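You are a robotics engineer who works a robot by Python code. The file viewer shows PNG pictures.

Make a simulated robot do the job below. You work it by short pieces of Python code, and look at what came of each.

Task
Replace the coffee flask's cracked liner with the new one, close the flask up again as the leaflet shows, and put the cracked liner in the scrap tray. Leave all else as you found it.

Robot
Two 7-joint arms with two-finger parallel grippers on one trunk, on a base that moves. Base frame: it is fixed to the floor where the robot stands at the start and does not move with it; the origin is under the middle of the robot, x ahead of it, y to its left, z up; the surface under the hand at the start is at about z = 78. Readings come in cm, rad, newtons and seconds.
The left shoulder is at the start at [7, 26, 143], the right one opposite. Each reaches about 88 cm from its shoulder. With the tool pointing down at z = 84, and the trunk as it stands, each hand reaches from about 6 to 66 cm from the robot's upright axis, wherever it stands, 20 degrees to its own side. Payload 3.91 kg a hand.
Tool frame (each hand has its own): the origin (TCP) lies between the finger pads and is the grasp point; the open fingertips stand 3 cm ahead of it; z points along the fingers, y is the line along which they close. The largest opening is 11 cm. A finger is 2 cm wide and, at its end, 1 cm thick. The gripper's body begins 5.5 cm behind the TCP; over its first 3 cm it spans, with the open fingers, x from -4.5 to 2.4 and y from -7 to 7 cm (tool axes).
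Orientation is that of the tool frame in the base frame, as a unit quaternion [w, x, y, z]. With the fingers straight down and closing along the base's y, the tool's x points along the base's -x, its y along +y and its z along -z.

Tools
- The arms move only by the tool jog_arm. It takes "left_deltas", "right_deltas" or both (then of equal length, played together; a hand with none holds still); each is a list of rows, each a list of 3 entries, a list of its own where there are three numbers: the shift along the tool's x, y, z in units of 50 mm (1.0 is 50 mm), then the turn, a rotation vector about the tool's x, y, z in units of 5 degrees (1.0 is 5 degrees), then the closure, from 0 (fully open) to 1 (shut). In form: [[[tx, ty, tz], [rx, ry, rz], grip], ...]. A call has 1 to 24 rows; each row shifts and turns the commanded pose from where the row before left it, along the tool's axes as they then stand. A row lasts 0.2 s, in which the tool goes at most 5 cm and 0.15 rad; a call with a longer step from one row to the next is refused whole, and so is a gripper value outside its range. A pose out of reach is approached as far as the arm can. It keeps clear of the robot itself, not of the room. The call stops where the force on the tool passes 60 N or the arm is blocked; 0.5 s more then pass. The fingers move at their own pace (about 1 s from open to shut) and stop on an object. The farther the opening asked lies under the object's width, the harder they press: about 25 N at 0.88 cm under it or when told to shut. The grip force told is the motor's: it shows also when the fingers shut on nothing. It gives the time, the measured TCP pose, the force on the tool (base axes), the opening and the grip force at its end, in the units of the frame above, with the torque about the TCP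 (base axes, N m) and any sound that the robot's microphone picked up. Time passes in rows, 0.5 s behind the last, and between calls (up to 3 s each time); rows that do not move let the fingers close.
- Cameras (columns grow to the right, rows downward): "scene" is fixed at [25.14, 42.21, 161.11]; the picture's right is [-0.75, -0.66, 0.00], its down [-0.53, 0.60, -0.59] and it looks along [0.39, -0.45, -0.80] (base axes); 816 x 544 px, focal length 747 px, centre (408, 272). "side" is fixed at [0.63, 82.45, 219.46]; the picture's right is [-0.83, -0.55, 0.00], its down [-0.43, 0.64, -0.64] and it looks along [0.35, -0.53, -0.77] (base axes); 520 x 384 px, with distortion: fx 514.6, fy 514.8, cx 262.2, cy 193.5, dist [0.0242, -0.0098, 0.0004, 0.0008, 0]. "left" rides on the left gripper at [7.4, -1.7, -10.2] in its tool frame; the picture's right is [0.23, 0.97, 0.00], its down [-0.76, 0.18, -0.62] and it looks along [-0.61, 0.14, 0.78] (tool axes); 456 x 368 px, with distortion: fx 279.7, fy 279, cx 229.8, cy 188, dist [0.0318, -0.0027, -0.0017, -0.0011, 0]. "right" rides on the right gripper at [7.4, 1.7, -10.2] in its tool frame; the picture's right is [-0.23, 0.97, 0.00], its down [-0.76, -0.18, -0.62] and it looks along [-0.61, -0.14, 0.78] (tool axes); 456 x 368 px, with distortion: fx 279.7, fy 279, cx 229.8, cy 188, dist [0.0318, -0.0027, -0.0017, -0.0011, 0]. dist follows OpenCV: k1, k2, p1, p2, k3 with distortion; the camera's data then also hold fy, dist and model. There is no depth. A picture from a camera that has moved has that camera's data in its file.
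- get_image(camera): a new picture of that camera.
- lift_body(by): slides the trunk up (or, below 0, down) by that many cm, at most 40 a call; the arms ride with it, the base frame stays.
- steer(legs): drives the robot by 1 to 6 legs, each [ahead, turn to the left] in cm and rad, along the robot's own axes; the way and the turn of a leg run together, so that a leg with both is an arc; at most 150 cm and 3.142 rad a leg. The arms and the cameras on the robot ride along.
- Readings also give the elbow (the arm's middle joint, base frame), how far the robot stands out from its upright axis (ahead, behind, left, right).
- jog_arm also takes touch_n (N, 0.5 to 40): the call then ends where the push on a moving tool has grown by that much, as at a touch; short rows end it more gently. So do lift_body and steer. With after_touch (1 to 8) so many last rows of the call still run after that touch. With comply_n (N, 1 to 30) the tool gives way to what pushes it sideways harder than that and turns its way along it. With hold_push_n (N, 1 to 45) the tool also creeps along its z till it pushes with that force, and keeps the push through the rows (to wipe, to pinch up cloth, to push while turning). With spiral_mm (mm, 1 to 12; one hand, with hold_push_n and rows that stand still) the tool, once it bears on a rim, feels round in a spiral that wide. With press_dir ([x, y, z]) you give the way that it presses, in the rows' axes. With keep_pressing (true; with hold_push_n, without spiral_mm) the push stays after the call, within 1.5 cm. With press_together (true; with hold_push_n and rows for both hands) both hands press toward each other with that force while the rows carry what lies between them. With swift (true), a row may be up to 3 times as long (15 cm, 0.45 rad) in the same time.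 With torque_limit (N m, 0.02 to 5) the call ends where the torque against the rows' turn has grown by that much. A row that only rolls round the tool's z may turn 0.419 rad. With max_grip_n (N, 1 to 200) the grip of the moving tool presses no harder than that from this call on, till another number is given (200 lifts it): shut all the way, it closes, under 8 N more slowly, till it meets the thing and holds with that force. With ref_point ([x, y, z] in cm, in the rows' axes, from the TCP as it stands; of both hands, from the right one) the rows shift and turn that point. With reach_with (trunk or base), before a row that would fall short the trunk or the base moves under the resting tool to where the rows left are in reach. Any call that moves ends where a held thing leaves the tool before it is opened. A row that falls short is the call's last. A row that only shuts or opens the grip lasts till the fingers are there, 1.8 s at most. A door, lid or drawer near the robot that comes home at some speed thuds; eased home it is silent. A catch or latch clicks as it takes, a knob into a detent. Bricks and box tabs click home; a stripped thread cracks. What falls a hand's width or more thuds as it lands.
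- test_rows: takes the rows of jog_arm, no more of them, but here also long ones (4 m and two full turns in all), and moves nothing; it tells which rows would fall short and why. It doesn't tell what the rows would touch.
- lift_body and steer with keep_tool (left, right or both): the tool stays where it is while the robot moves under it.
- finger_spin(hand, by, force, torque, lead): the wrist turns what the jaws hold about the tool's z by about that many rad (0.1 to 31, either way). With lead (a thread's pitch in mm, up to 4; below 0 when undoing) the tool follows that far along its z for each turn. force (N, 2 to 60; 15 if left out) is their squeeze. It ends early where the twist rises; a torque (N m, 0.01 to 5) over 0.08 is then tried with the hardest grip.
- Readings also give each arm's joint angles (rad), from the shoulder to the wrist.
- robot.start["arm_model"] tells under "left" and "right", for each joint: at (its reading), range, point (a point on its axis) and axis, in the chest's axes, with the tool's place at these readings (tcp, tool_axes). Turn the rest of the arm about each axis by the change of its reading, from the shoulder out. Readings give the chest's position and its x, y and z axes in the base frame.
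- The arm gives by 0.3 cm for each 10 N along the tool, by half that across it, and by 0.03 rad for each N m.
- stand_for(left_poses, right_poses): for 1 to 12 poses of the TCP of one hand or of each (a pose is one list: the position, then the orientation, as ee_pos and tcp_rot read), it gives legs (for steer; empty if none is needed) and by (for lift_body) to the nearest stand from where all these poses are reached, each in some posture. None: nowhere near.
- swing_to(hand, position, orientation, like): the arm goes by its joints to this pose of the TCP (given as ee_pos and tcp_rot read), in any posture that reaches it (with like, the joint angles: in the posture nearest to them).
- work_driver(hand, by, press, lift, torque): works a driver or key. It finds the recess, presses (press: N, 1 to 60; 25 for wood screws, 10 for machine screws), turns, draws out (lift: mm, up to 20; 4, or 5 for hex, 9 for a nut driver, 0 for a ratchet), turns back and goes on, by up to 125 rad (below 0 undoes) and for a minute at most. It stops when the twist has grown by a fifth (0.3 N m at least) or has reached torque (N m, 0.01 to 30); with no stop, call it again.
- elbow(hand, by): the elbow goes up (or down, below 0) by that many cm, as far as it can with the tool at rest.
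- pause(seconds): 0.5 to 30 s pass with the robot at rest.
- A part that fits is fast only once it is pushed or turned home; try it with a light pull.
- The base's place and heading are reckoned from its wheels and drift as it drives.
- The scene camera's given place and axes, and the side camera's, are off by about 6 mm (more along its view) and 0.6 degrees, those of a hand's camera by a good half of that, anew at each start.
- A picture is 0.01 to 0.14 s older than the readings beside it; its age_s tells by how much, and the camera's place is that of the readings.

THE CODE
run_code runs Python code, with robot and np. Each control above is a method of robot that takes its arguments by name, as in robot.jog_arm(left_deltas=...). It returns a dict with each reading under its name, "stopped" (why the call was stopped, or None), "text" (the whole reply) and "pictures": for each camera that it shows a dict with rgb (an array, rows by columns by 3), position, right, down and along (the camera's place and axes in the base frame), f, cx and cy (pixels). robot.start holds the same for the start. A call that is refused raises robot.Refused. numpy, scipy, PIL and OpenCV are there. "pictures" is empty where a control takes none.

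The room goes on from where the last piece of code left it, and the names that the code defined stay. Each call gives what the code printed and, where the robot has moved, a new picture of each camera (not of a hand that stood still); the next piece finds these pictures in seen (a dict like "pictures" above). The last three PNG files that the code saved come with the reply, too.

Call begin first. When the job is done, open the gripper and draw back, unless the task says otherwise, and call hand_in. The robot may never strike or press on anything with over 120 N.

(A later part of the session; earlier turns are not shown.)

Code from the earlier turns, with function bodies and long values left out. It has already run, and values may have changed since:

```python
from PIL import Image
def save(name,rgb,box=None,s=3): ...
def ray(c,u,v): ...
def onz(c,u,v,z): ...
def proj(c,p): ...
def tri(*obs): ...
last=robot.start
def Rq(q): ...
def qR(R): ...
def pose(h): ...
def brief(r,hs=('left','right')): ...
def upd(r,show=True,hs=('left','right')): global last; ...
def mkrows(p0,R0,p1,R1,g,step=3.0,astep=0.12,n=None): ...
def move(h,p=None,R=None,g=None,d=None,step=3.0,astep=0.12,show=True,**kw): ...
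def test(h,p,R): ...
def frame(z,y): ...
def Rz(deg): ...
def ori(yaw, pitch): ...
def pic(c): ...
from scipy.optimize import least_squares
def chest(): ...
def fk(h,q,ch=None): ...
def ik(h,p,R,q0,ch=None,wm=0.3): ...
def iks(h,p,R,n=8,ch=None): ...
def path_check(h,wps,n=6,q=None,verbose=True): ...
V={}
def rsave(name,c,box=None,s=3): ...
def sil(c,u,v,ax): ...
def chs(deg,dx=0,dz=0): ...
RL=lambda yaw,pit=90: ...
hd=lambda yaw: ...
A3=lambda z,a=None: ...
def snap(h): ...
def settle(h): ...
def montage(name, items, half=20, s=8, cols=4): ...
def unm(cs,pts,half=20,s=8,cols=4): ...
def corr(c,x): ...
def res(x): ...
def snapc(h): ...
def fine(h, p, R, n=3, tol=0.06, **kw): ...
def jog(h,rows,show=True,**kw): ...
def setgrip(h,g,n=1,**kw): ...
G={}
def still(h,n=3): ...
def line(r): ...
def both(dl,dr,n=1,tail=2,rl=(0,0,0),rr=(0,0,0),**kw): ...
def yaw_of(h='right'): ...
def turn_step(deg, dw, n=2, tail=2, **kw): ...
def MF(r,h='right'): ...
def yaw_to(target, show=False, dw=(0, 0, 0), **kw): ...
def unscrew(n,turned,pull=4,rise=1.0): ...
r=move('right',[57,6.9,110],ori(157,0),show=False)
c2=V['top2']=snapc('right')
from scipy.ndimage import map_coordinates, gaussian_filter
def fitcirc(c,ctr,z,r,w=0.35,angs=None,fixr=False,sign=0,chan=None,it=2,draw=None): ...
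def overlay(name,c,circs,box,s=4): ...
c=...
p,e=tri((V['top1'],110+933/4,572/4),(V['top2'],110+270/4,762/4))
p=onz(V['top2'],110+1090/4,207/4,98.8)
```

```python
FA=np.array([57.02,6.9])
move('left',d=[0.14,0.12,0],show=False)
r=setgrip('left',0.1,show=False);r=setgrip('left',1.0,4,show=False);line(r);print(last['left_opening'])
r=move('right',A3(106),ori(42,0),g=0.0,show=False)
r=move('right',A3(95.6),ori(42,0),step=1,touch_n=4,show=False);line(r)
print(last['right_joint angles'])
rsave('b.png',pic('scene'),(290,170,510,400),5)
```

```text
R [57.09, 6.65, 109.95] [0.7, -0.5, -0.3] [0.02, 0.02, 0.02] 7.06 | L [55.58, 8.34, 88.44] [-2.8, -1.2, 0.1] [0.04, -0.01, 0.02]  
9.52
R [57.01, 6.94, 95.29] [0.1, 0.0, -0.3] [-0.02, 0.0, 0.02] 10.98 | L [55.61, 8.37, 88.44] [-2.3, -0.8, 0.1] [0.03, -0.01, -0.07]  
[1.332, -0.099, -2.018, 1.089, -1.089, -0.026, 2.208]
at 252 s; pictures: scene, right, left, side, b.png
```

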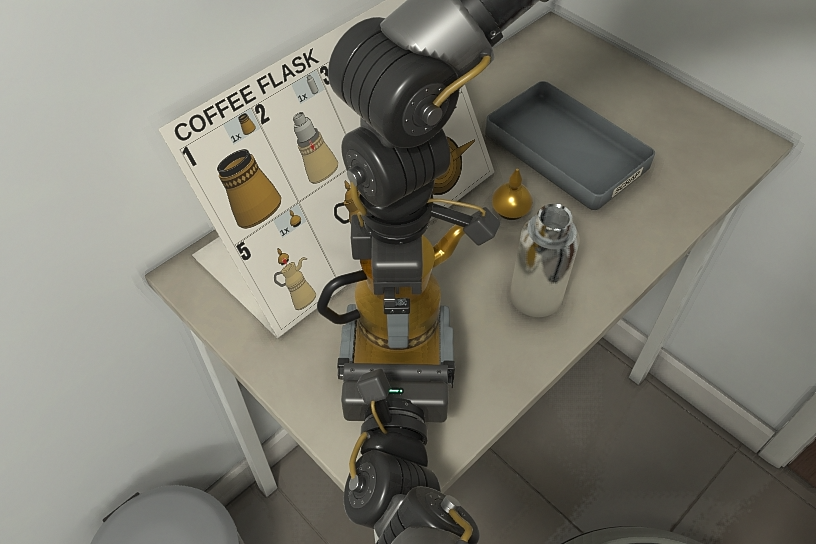

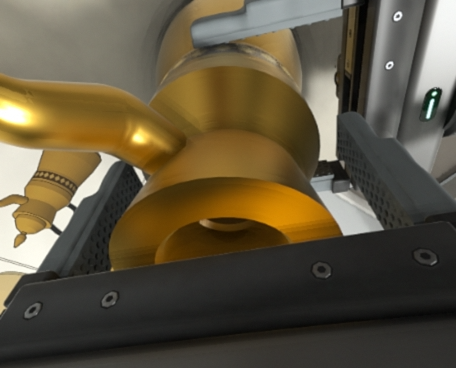

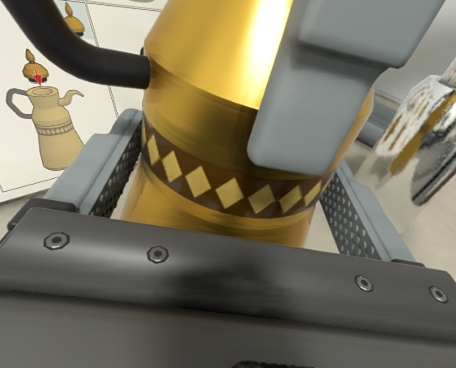

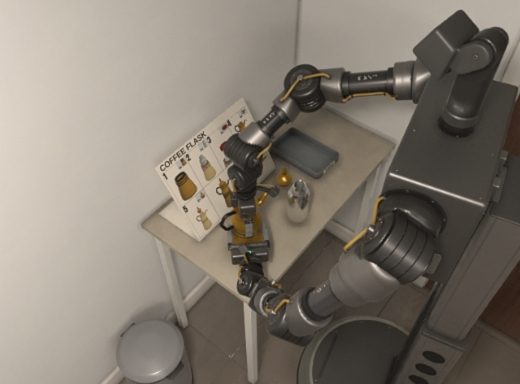

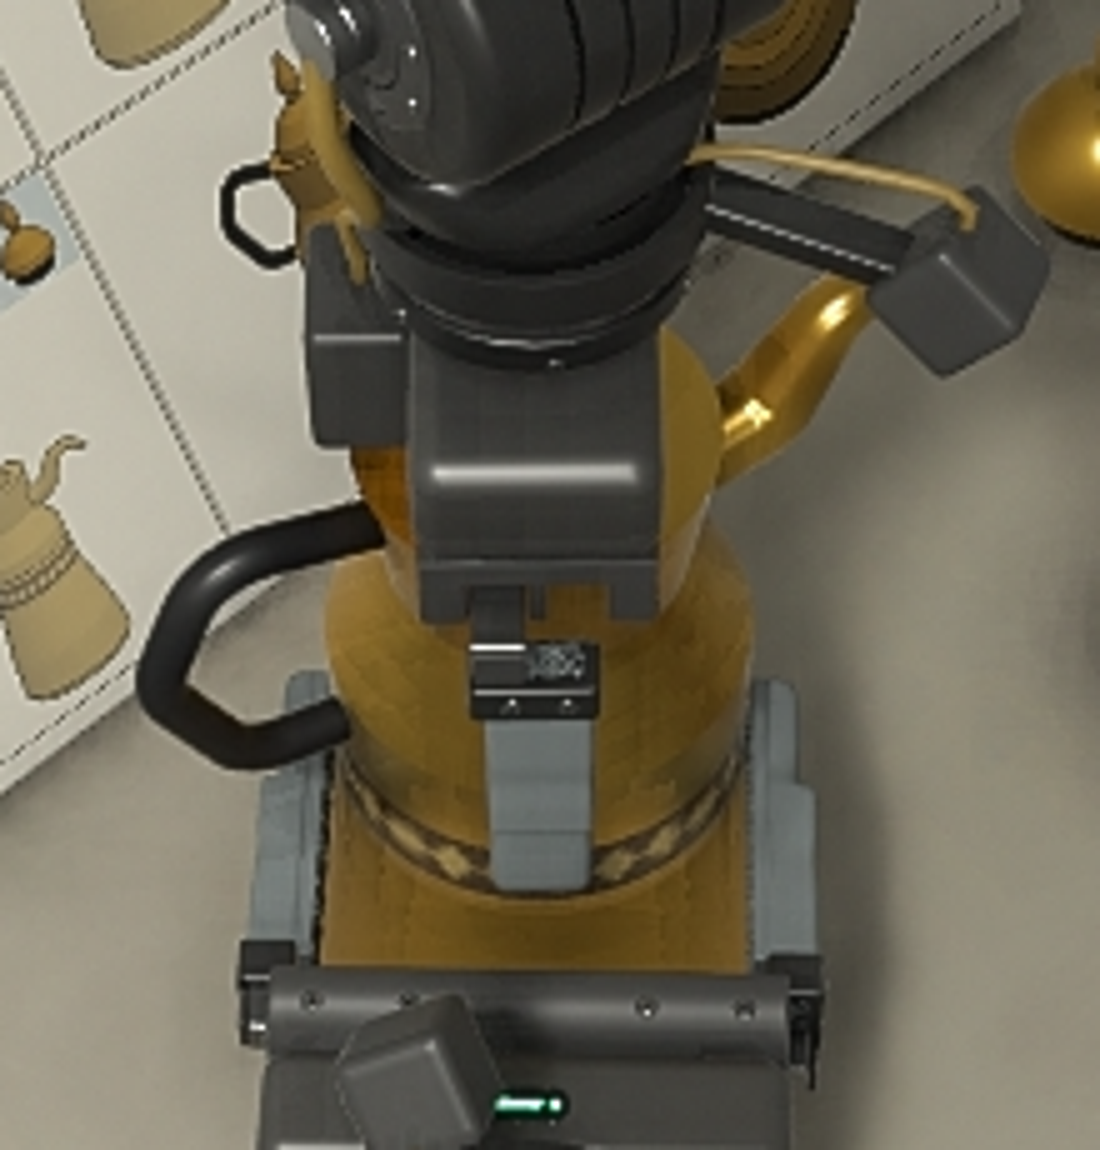

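```python
move('left',d=[-0.07,-0.03,0],show=False)
move('right',d=[0,0,0.22],show=False)
r=setgrip('right',0.1,show=False);r=setgrip('right',1.0,4,show=False);line(r)
V['lseat']=pic('left');G['top_grasp']=pose('right');y0=yaw_of();print(y0)
for i in range(10):
    r=turn_step(3,[0,0,0],torque_limit=1.0);print(round(yaw_of(),1),end=' ');line(r)
    if r['stopped'] or abs(last['right_torque'][2])>1.1: break
rsave('b.png',pic('scene'),(290,170,510,400),5)
```

```text
R [57.08, 6.72, 95.53] [1.8, -1.3, 0.3] [-0.04, -0.03, 0.04] 9.45 | L [55.6, 8.37, 88.44] [-0.4, 0.7, 0.2] [0.02, 0.01, -0.1]  
42.19847882275276
43.9 R [56.99, 6.83, 95.41] [0.2, -2.7, -0.6] [-0.21, -0.21, -0.55] 9.45 | L [55.69, 8.5, 88.44] [0.5, 1.0, 2.5] [-0.04, -0.04, 0.44]  
46.9 R [57.01, 6.83, 95.41] [-2.0, -2.5, -0.4] [-0.21, -0.18, -0.61] 9.45 | L [55.69, 8.5, 88.44] [1.8, -0.1, 2.0] [-0.04, -0.01, 0.45]  
49.7 R [57.01, 6.83, 95.42] [-1.4, -0.5, -0.5] [-0.21, -0.15, -0.56] 9.45 | L [55.69, 8.5, 88.44] [0.6, 1.2, 2.6] [-0.06, -0.05, 0.48]  
53.0 R [57.01, 6.81, 95.42] [-0.4, 0.0, 0.5] [-0.22, -0.17, -0.52] 9.45 | L [55.68, 8.5, 88.44] [1.3, 0.3, 1.7] [-0.07, -0.03, 0.43]  
55.9 R [57.01, 6.82, 95.42] [-3.1, -1.5, 0.1] [-0.19, -0.27, -0.46] 9.45 | L [55.68, 8.5, 88.44] [0.9, 0.2, 3.0] [-0.08, 0.04, 0.42]  
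59.3 R [57.01, 6.82, 95.43] [-2.6, -2.0, 0.4] [-0.17, -0.21, -0.38] 9.45 | L [55.68, 8.51, 88.44] [1.8, 1.0, 1.7] [-0.11, -0.03, 0.45]  
62.5 R [57.02, 6.83, 95.43] [-2.3, -3.0, -1.1] [-0.16, -0.19, -0.3] 9.45 | L [55.69, 8.52, 88.45] [1.5, 1.1, 2.3] [-0.12, 0.01, 0.36]  
65.8 R [57.01, 6.83, 95.43] [-0.2, -1.8, 0.5] [-0.16, -0.17, -0.19] 9.45 | L [55.68, 8.52, 88.44] [0.9, 0.9, 2.8] [-0.06, -0.05, 0.35]  
68.8 R [57.01, 6.83, 95.44] [-2.1, -3.8, 0.4] [-0.15, -0.2, -0.13] 9.45 | L [55.68, 8.53, 88.44] [1.9, 2.1, 3.3] [-0.08, 0.0, 0.31]  
71.9 R [57.0, 6.84, 95.44] [-0.9, -4.7, -0.6] [-0.17, -0.21, -0.02] 9.45 | L [55.68, 8.54, 88.44] [1.4, 2.2, 2.7] [-0.05, -0.02, 0.25]
at 265 s; pictures: scene, right, left, side, b.png
```

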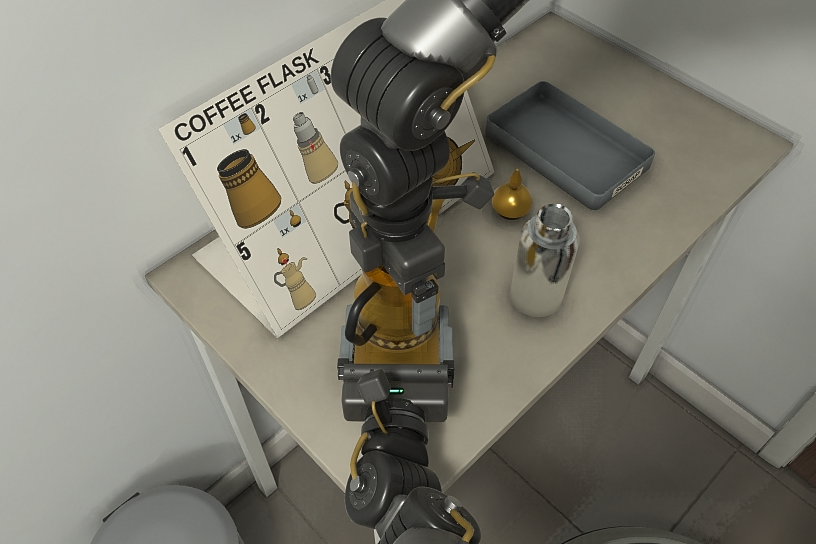

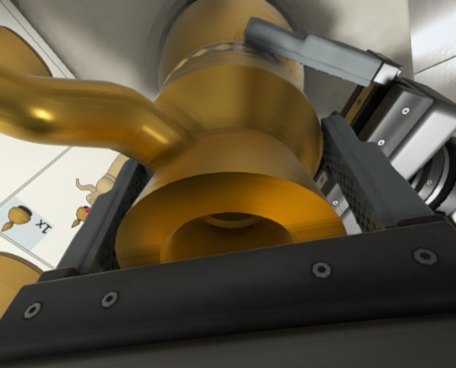

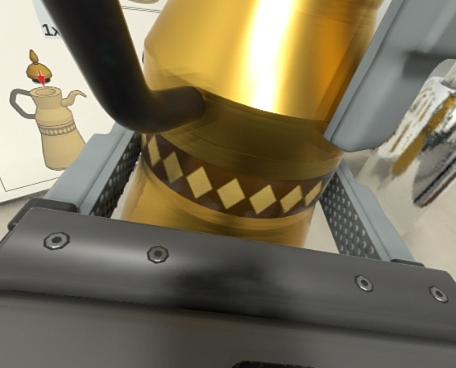

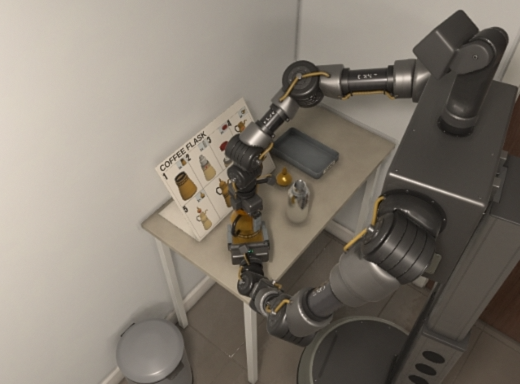

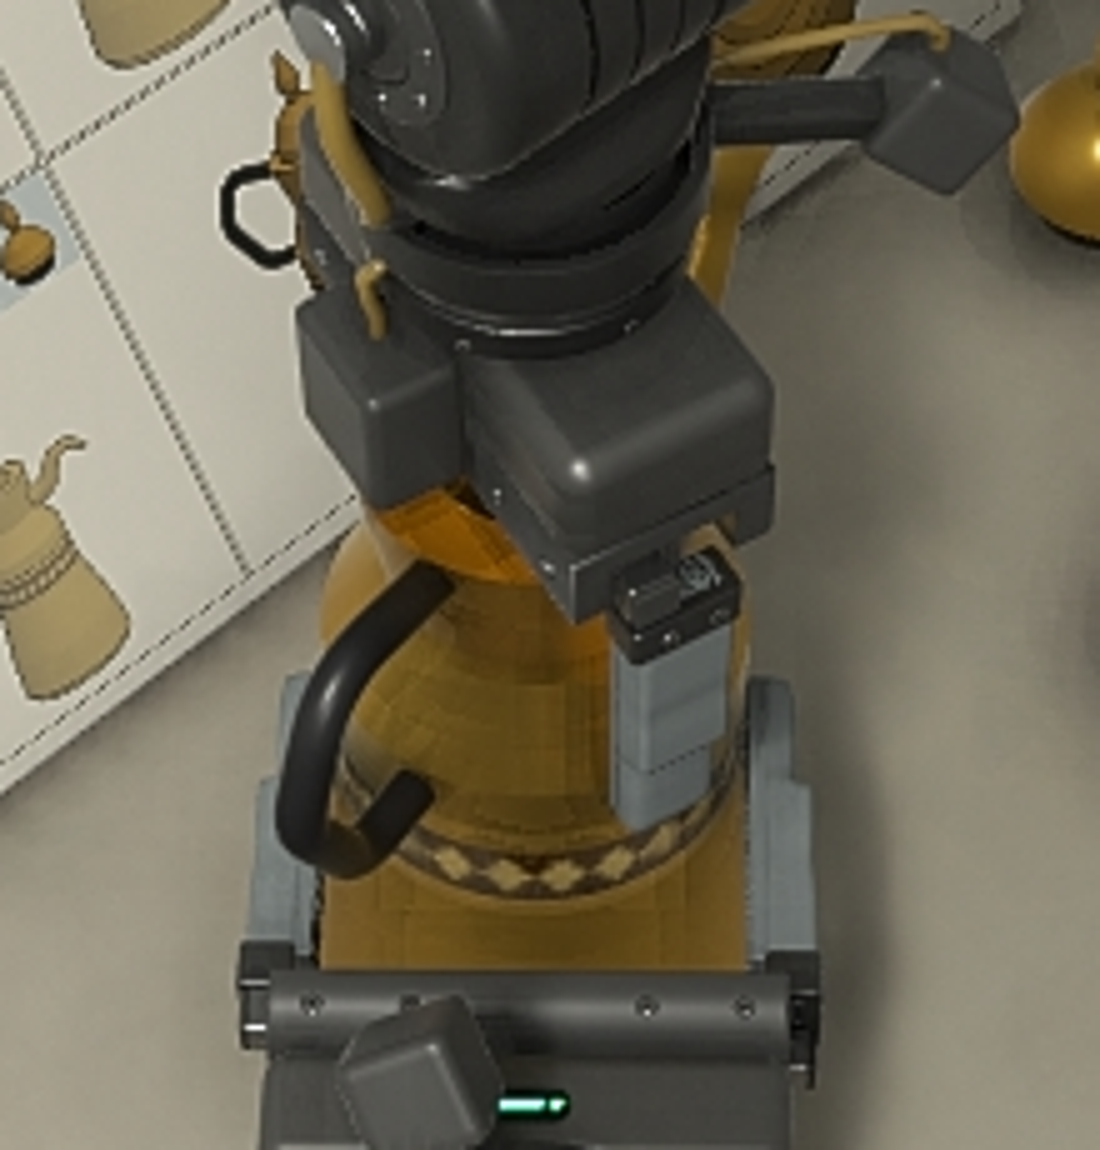

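```python
tt=unscrew(6,30,pull=5)
rsave('a.png',pic('scene'),(290,170,510,420),4)
```

```text
50 92 [57.06, 6.76, 95.53] [ 1.18 -3.12 -5.02] [-0.11, -0.2, -0.07] 9.45  
70 112 [57.07, 6.78, 95.56] [ 1.2  -3.23 -4.77] [0.05, -0.29, -0.05] 9.45  
90 132 [57.1, 6.77, 95.58] [-1.52 -2.54 -2.26] [0.13, -0.18, -0.02] 9.45  
110 152 [57.04, 6.92, 95.7] [ 0.77 -3.15 -4.92] [0.07, -0.14, -0.07] 9.45  
130 172 [56.99, 6.82, 95.55] [ 0.   -1.15 -6.28] [0.04, -0.01, 0.05] 9.45  
150 192 [57.01, 6.8, 95.57] [-0.58 -0.96 -6.08] [0.0, -0.02, -0.01] 9.45
at 271 s; pictures: scene, right, left, side, a.png
```

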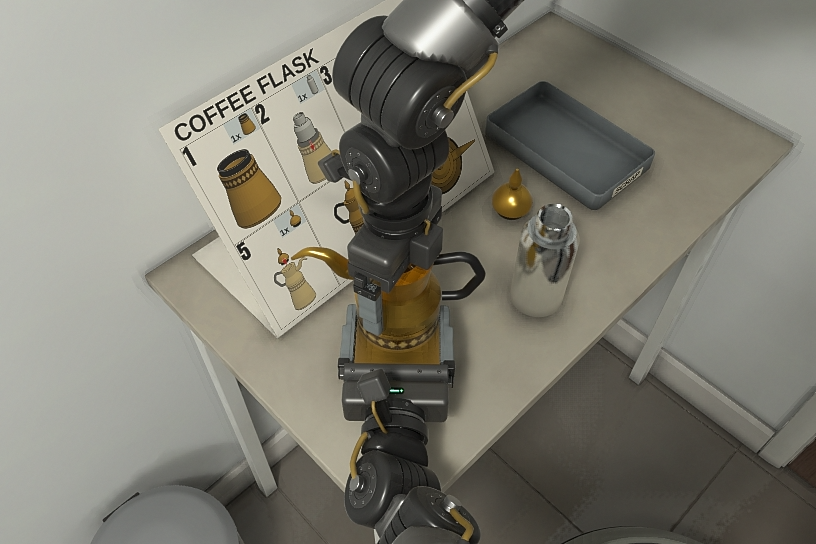

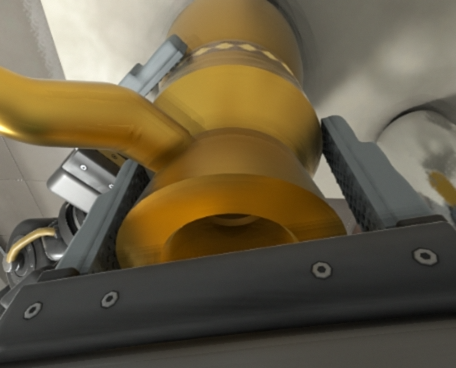

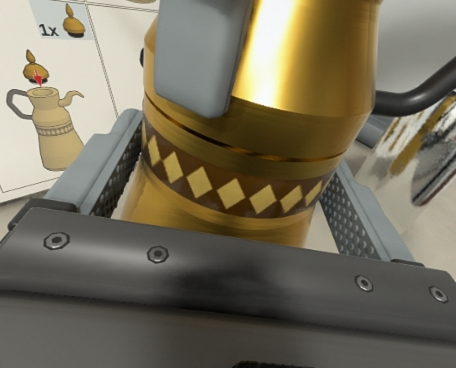

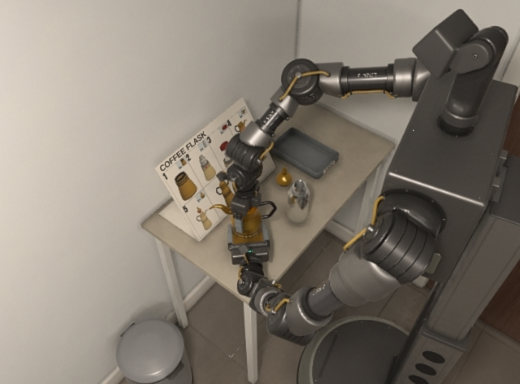

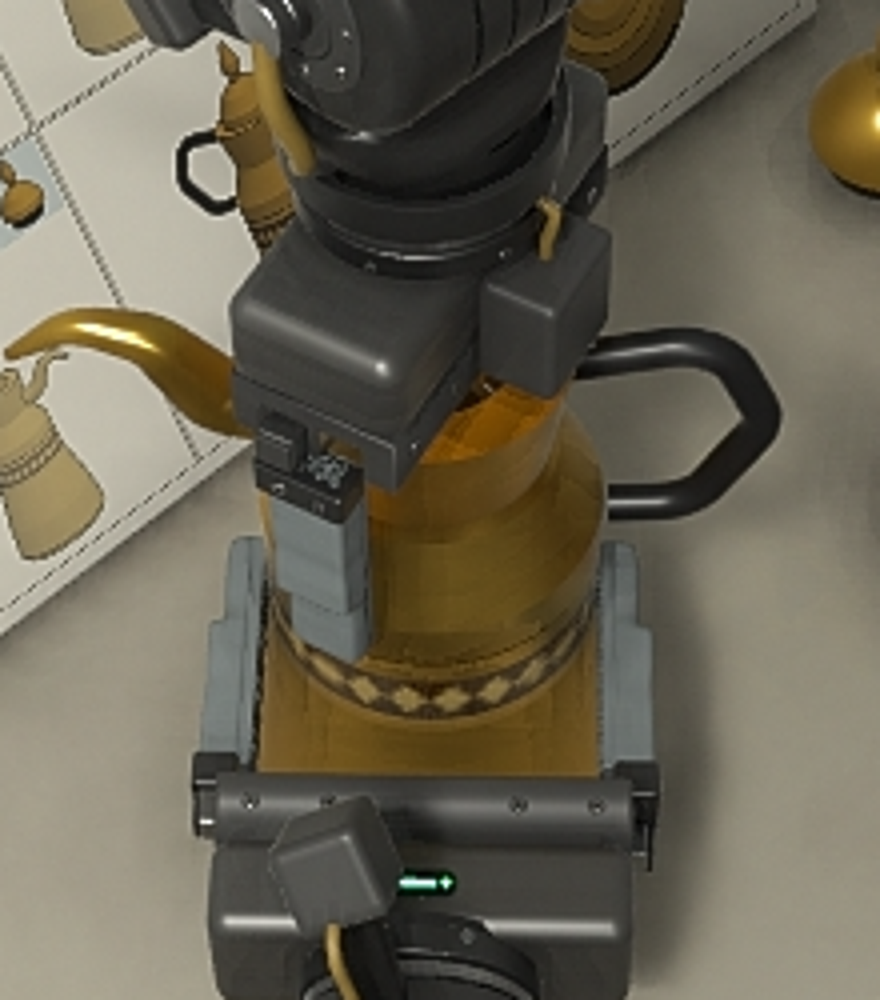

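```python
tt=unscrew(4,tt,pull=5)
rsave('a.png',pic('scene'),(290,200,510,450),4)
if not last['stopped']: tt=unscrew(3,tt,pull=5)
print(last['right_joint angles'])
```

```text
170 212 [57.03, 6.8, 95.6] [ -0.52   0.2  -10.05] [0.0, 0.01, -0.02] 9.45  
190 232 [57.2, 6.76, 95.76] [-3.19 -0.08 -6.59] [-0.03, 0.04, -0.06] 9.45  
210 252 [57.16, 6.79, 95.79] [-2.78 -0.59 -4.  ] [-0.02, -0.02, -0.07] 9.45  
230 272 [57.14, 6.75, 95.82] [-0.49  2.52 -8.73] [0.04, 0.0, -0.04] 9.45  
250 292 [56.99, 6.73, 95.81] [ 0.76  2.26 -8.91] [0.02, 0.01, -0.05] 9.45  
270 312 [56.97, 6.76, 95.82] [-0.99  0.65 -8.27] [-0.01, -0.03, 0.0] 9.45  
290 332 [56.95, 6.76, 95.84] [-1.07 -0.4  -3.53] [-0.04, 0.01, -0.07] 9.45  
[1.466, -0.159, -2.295, 1.183, -0.873, 0.15, -2.653]
at 279 s; pictures: scene, right, left, side, a.png
```

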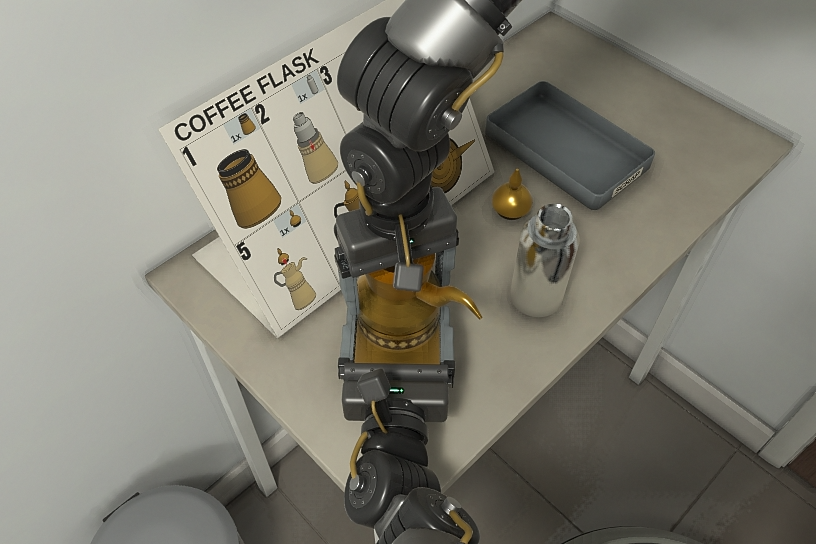

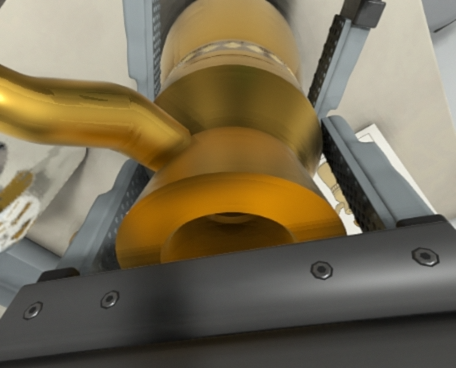

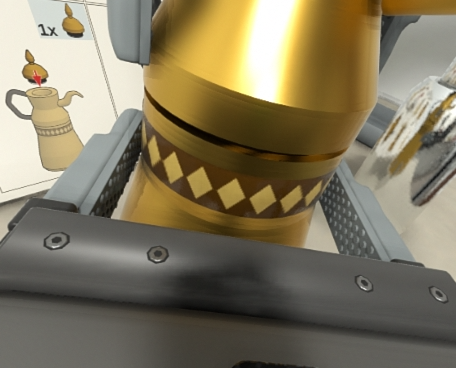

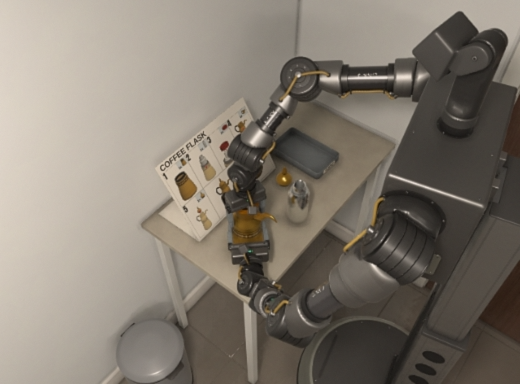

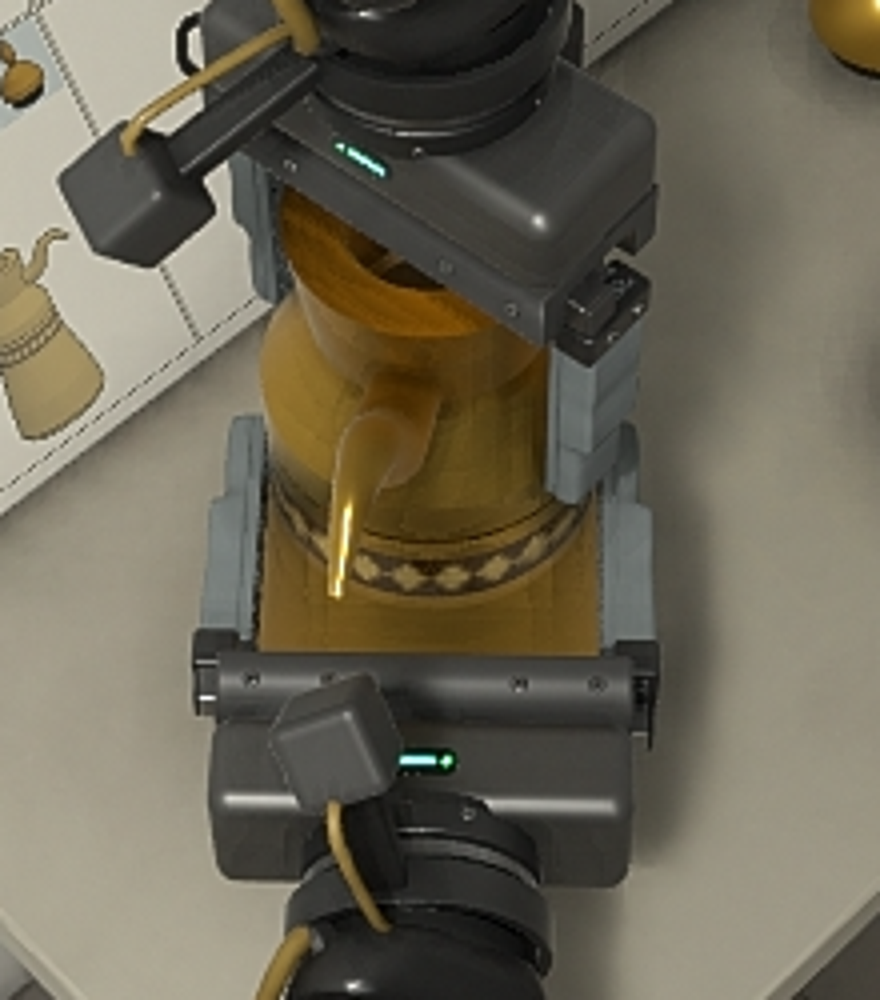

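```python
def regrip_top(yaw,z,ax):
    r=setgrip('right',0.0,3,show=False)
    r=move('right',A3(106.5,ax),step=1.5,touch_n=5,show=False)
    if r['stopped']: return r
    yaw_to(yaw);r=move('right',A3(103,ax),ori(yaw,0),show=False)
    r=move('right',A3(z+0.8,ax),ori(yaw,0),step=1,touch_n=4,show=False)
    if r['stopped']: return r
    r=move('right',A3(z,ax),ori(yaw,0),step=0.4,touch_n=4,show=False)
    if r['stopped']: return r
    r=setgrip('right',0.1,show=False);r=setgrip('right',1.0,4,show=False);line(r);return r
r=regrip_top(33,95.8,[57.03,6.8])
if not r['stopped']: tt=unscrew(15,tt,pull=5)
print(last['right_joint angles'])
```

```text
R [57.1, 6.88, 95.88] [3.2, -2.1, -0.7] [0.02, 0.0, 0.06] 9.3 | L [55.67, 8.33, 88.46] [-0.9, -0.1, 2.5] [-0.06, -0.06, -0.06]  
310 53 [57.07, 6.91, 95.9] [ 2.61 -1.63 -2.14] [0.08, 0.03, -0.05] 9.3  
330 73 [57.07, 6.94, 95.93] [-1.59 -1.73 -5.09] [-0.09, 0.01, 0.04] 9.3  
350 93 [57.09, 6.83, 96.03] [-0.83 -0.69 -5.55] [0.06, 0.0, 0.01] 9.3  
370 113 [57.06, 6.8, 96.06] [-2.57  0.77 -3.46] [0.03, 0.02, 0.02] 9.3  
390 133 [57.05, 6.9, 96.08] [-2.78 -1.3  -5.15] [-0.01, 0.02, -0.03] 9.3  
410 153 [56.88, 6.8, 96.19] [-0.55 -2.58 -5.65] [0.1, -0.05, 0.03] 9.3  
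430 173 [56.88, 6.83, 96.02] [-1.38 -1.32 -5.81] [0.1, -0.01, 0.05] 9.3  
450 193 [56.88, 6.78, 96.04] [-1.17 -1.73 -6.26] [0.07, 0.0, 0.01] 9.3  
470 213 [56.95, 6.61, 96.14] [-0.37 -1.05 -5.44] [0.19, 0.17, 0.03] 9.3  
490 233 [56.98, 6.57, 96.16] [ 0.7  -1.58 -2.88] [0.26, 0.22, 0.03] 9.3  
510 253 [56.91, 6.78, 96.11] [ 1.65 -1.15 -5.69] [0.1, 0.07, 0.07] 9.3  
530 273 [56.96, 6.77, 96.13] [ 1.36 -1.85 -3.05] [0.06, 0.1, 0.0] 9.3  
550 293 [57.05, 6.66, 96.25] [ 2.46  0.19 -3.07] [-0.08, 0.07, -0.11] 9.3  
570 313 [57.05, 6.69, 96.28] [ 3.44 -0.38 -3.25] [-0.01, 0.01, -0.05] 9.3  
590 333 [57.04, 6.71, 96.39] [ 3.87  0.26 -5.78] [-0.01, 0.04, -0.06] 9.3  
[1.482, -0.162, -2.311, 1.197, -0.859, 0.161, -2.653]
at 311 s; pictures: scene, right, left, side
```

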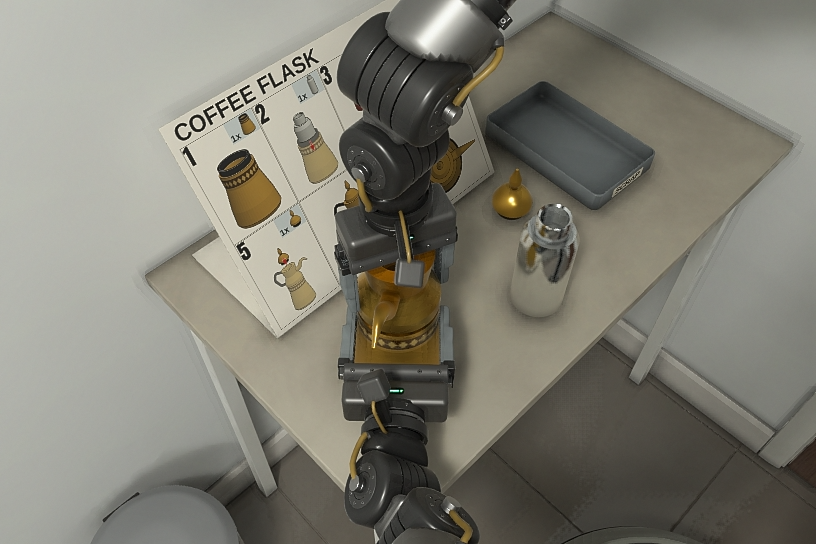

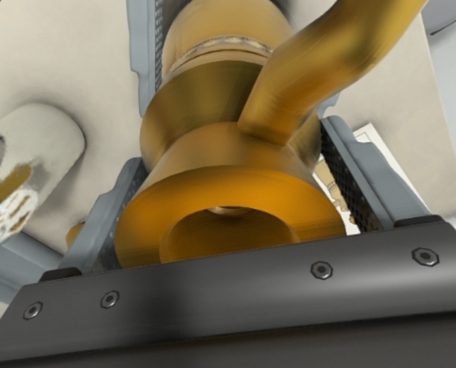

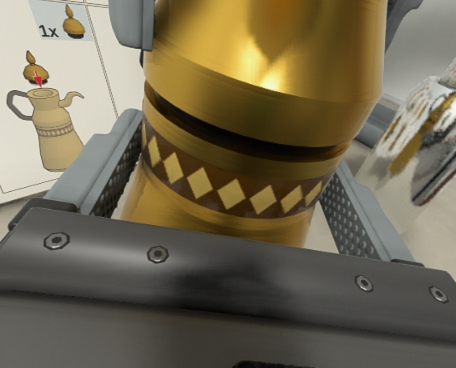

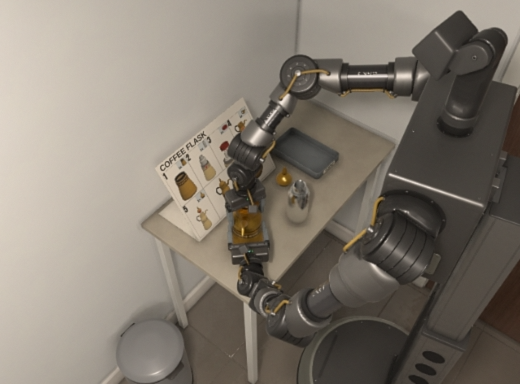

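```python
r=regrip_top(121,96.05,[57.0,6.78])
if not r['stopped']: tt=unscrew(10,tt,pull=6,rise=0.7)
print(last['right_joint angles'])
```

```text
R [56.92, 6.75, 96.03] [0.6, 0.2, 0.1] [-0.03, -0.04, -0.01] 9.44 | L [55.69, 8.35, 88.46] [0.5, -1.1, 2.8] [-0.03, 0.0, -0.08]  
610 141 [56.92, 6.73, 96.05] [-1.29  1.76 -5.87] [0.03, 0.04, -0.02] 9.44  
630 161 [56.91, 6.72, 96.07] [-1.1   0.89 -5.98] [0.02, -0.03, 0.0] 9.44  
650 181 [56.9, 6.72, 96.09] [-0.06 -0.7  -5.94] [0.05, -0.02, 0.0] 9.44  
670 201 [57.01, 6.77, 96.26] [-0.36  0.18 -5.69] [0.0, -0.05, -0.05] 9.44  
690 221 [57.02, 6.77, 96.28] [ 0.72 -1.54 -6.11] [-0.15, -0.18, 0.01] 9.44  
710 241 [57.02, 6.76, 96.3] [-0.69 -1.04 -5.66] [-0.2, -0.22, 0.07] 9.44  
730 261 [56.97, 6.8, 96.28] [ 0.52  1.05 -6.2 ] [0.03, -0.36, 0.05] 9.44  
750 281 [56.94, 6.81, 96.3] [ 0.66  1.48 -5.69] [0.11, -0.4, -0.01] 9.44  
770 301 [56.94, 6.82, 96.32] [ 2.86 -0.19 -6.02] [0.17, -0.27, -0.06] 9.44  
790 321 [57.03, 6.84, 96.33] [ 0.41 -2.34 -3.1 ] [0.2, -0.2, 0.04] 9.44  
[1.456, -0.143, -2.248, 1.183, -0.911, 0.12, -2.485]
at 338 s; pictures: scene, right, left, side
```

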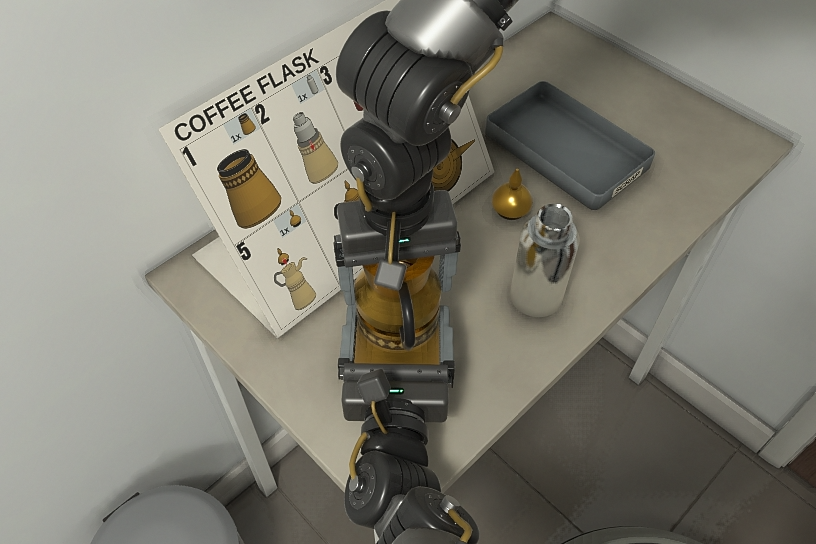

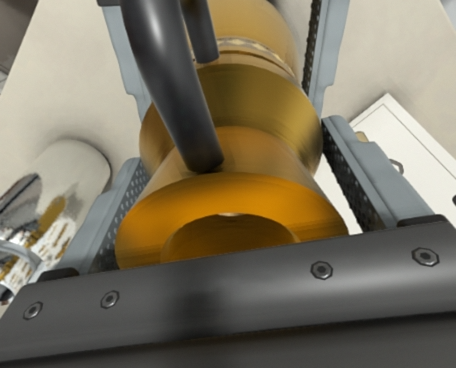

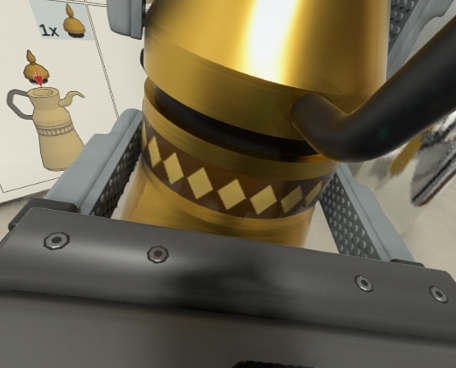

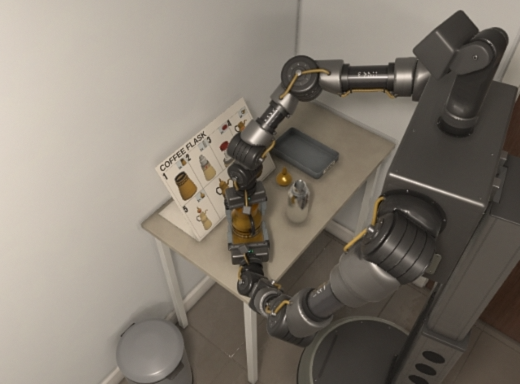

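```python
r=turn_step(0,[0,0,0.2],tail=3);F=MF(r);print(F);line(r)
if F[2]<-4.5:
    r=turn_step(0,[0,0,-0.2],tail=2)
    r=regrip_top(141,96.3,[56.97,6.78])
    if not r['stopped']: tt=unscrew(10,tt,pull=6,rise=0.7)
```

```text
[ 1.16 -1.32 -8.71]
R [57.09, 6.98, 96.3] [0.6, -3.0, -8.7] [0.14, -0.18, 0.0] 9.44 | L [55.6, 8.37, 88.64] [-1.9, 1.6, 6.0] [-0.17, -0.03, 0.0]  
R [57.06, 6.84, 96.19] [-1.5, -1.9, 0.4] [0.04, 0.06, 0.02] 9.46 | L [55.57, 8.34, 88.63] [-0.9, 1.2, 3.8] [-0.14, -0.04, -0.01]  
810 161 [57.1, 6.85, 96.22] [-2.42 -0.03 -1.64] [-0.2, 0.15, -0.06] 9.46  
830 181 [57.15, 6.62, 96.37] [-0.5   1.27 -5.4 ] [-0.03, 0.01, -0.01] 9.46  
850 201 [57.12, 6.65, 96.38] [-0.16 -0.05 -5.02] [-0.05, 0.01, -0.02] 9.46  
870 220 [57.03, 6.96, 96.37] [-0.31 -1.15 -5.36] [-0.16, -0.16, -0.01] 9.46  
890 241 [57.09, 6.98, 96.31] [ 1.43 -0.3  -7.91] [-0.01, -0.11, 0.04] 9.46  
910 261 [57.07, 6.94, 96.33] [ 0.9   0.89 -6.21] [0.03, -0.07, 0.0] 9.46  
930 281 [57.07, 6.81, 96.36] [-0.7   0.68 -5.18] [0.02, -0.03, -0.02] 9.46  
950 301 [57.12, 6.79, 96.4] [-2.48  1.14 -8.27] [0.01, 0.02, -0.05] 9.46  
970 321 [57.02, 6.84, 96.39] [-1.73  0.14 -6.64] [0.07, 0.01, 0.0] 9.46  
990 341 [57.19, 6.95, 96.43] [-1.31  0.23 -7.  ] [-0.04, -0.03, -0.01] 9.46
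at 366 s; pictures: scene, right, left, side
```

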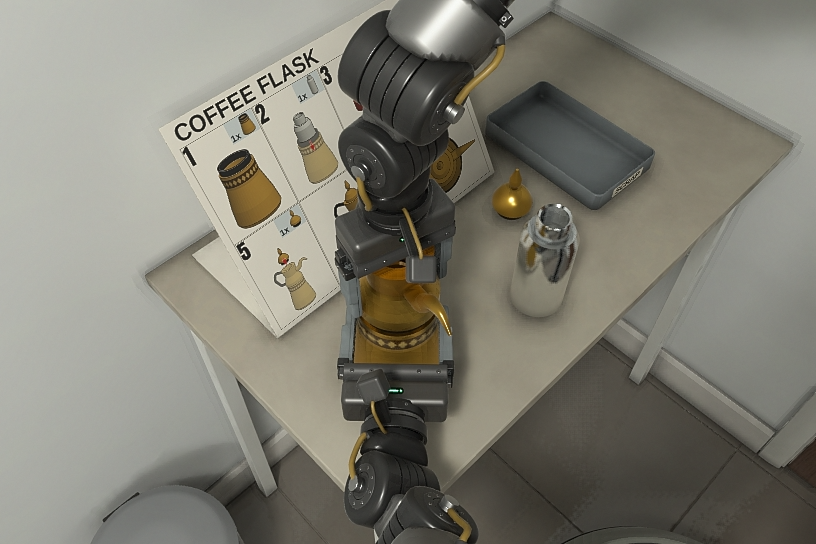

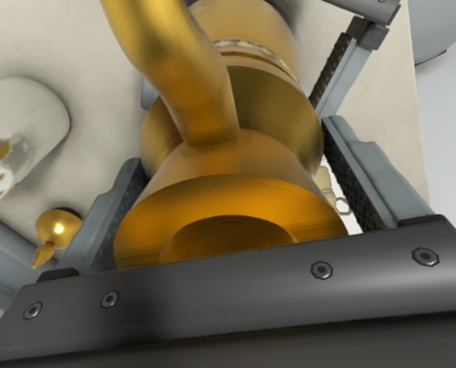

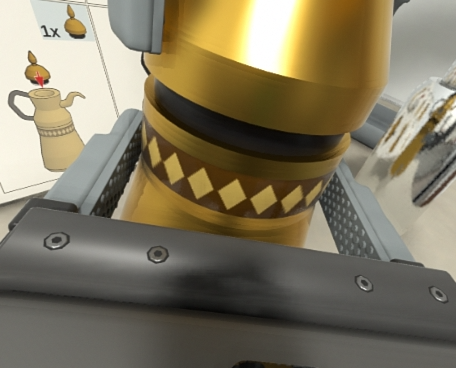

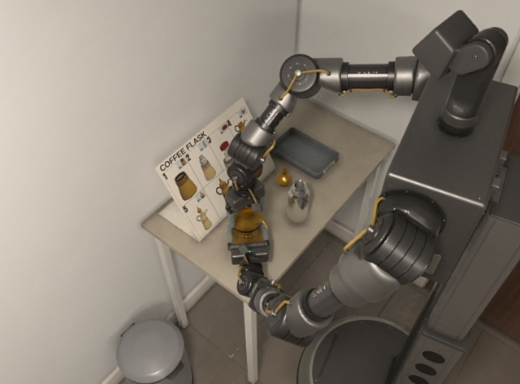

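```python
r=regrip_top(161,96.45,[57.07,6.85])
if not r['stopped']: tt=unscrew(9,tt,pull=7,rise=0.6)
```

```text
R [57.17, 6.76, 96.15] [-1.0, -2.9, -0.1] [0.06, -0.06, 0.02] 9.47 | L [55.64, 8.41, 88.61] [1.5, 1.8, 3.9] [-0.08, 0.01, -0.12]  
1010 181 [57.17, 6.8, 96.18] [-0.23 -3.29 -4.57] [-0.06, -0.03, -0.05] 9.47  
1030 201 [57.16, 6.82, 96.2] [ 0.34 -0.27 -8.21] [0.04, 0.04, -0.04] 9.47  
1050 221 [57.14, 6.85, 96.22] [-1.59 -0.01 -5.86] [0.04, -0.07, 0.02] 9.47  
1070 241 [57.11, 6.77, 96.24] [-1.28  2.17 -6.18] [0.0, 0.01, 0.0] 9.47  
1090 261 [56.97, 6.75, 96.35] [-0.33  0.48 -2.12] [0.01, 0.01, -0.01] 9.47  
1110 281 [57.01, 6.79, 96.56] [-0.15  0.24 -2.42] [-0.02, -0.02, -0.01] 9.47  
1130 301 [57.13, 6.87, 96.7] [ 0.2  -0.08 -1.92] [-0.05, -0.01, -0.03] 9.47  
1150 321 [57.03, 6.85, 96.74] [-0.14  0.23 -2.53] [0.01, 0.02, -0.01] 9.47  
1170 341 [56.96, 6.82, 96.9] [ 0.08  0.17 -2.2 ] [-0.02, -0.01, 0.02] 9.47
at 391 s; pictures: scene, right, left, side
```

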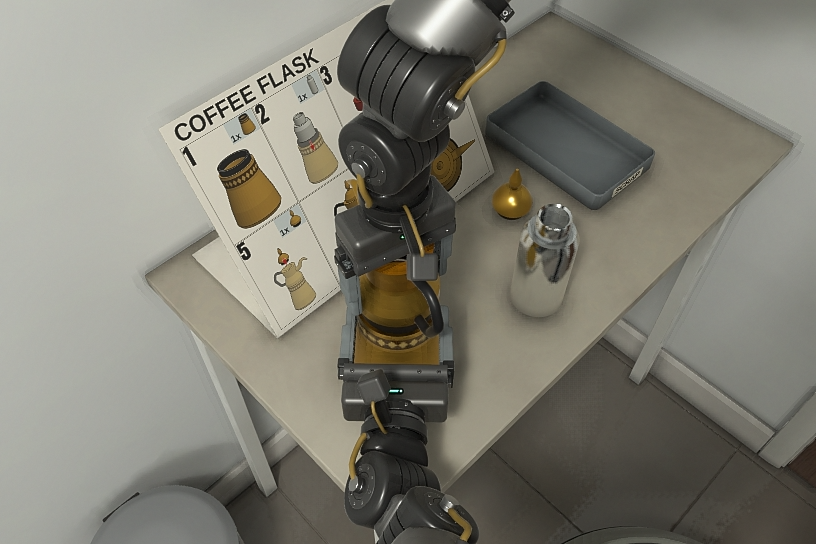

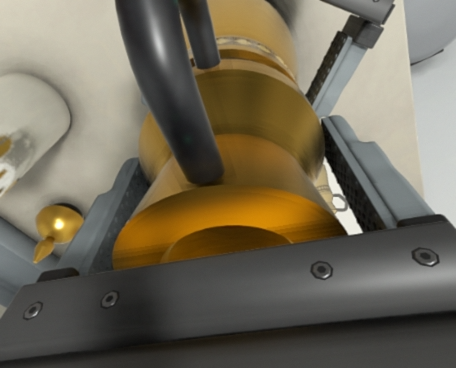

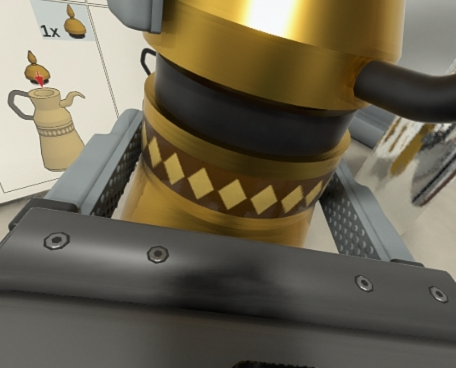

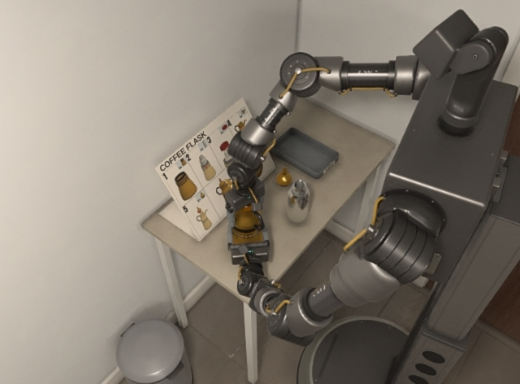

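```python
r=move('right',d=[0,0,5],step=0.4,touch_n=4,show=False);line(r)
V['lopen']=pic('left')
if not r['stopped']:
    r=move('right',d=[0,0,5],step=1.5,show=False);V['top_in_hand']=snapc('right')
    r=yaw_to(251);line(r)
    path_check('right',[([45.5,-29.5,105],ori(251,0)),([45.5,-29.5,83],ori(251,0))])
    r=move('right',[45.5,-29.5,105],ori(251,0),step=2);print(last['right_elbow'])
rsave('a.png',pic('scene'),(320,220,480,400),6)
```

```text
R [56.96, 6.94, 102.05] [0.0, -0.1, -2.4] [0.01, 0.02, -0.03] 9.47 | L [55.61, 8.43, 88.56] [0.3, 0.2, 4.6] [-0.1, -0.08, -0.02]  
R [57.04, 6.9, 107.09] [-0.1, -0.3, -1.6] [0.01, -0.03, -0.05] 9.47 | L [55.61, 8.43, 88.56] [-0.3, 0.5, 4.2] [-0.08, -0.05, 0.04]  
right [ 45.5 -29.5 105. ] [ 1.54  0.98 -2.05  2.23 -1.17 -0.32 -1.49] minmargin 0.28 err 0.00 elbow [ 42.61 -50.77 140.99]
right [ 45.5 -29.5  83. ] [ 0.76  0.85 -1.62  1.6  -0.87 -0.52 -2.1 ] minmargin 0.33 err 0.00 elbow [ 37.78 -47.65 123.24]
t 401.2 stopped: None
  right pos [45.4, -29.49, 104.88] z [0.002, -0.003, -1.0] y [0.945, -0.328, 0.003] F [-0.1, -0.8, -1.8] T [0.0, 0.0, -0.02] open 9.47 gf 25.4
   | right joints allow a turn about the tool's z of: [4.363, -1.396]
[42.24, -50.69, 140.79]
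at 401 s; pictures: scene, right, left, side, a.png
```

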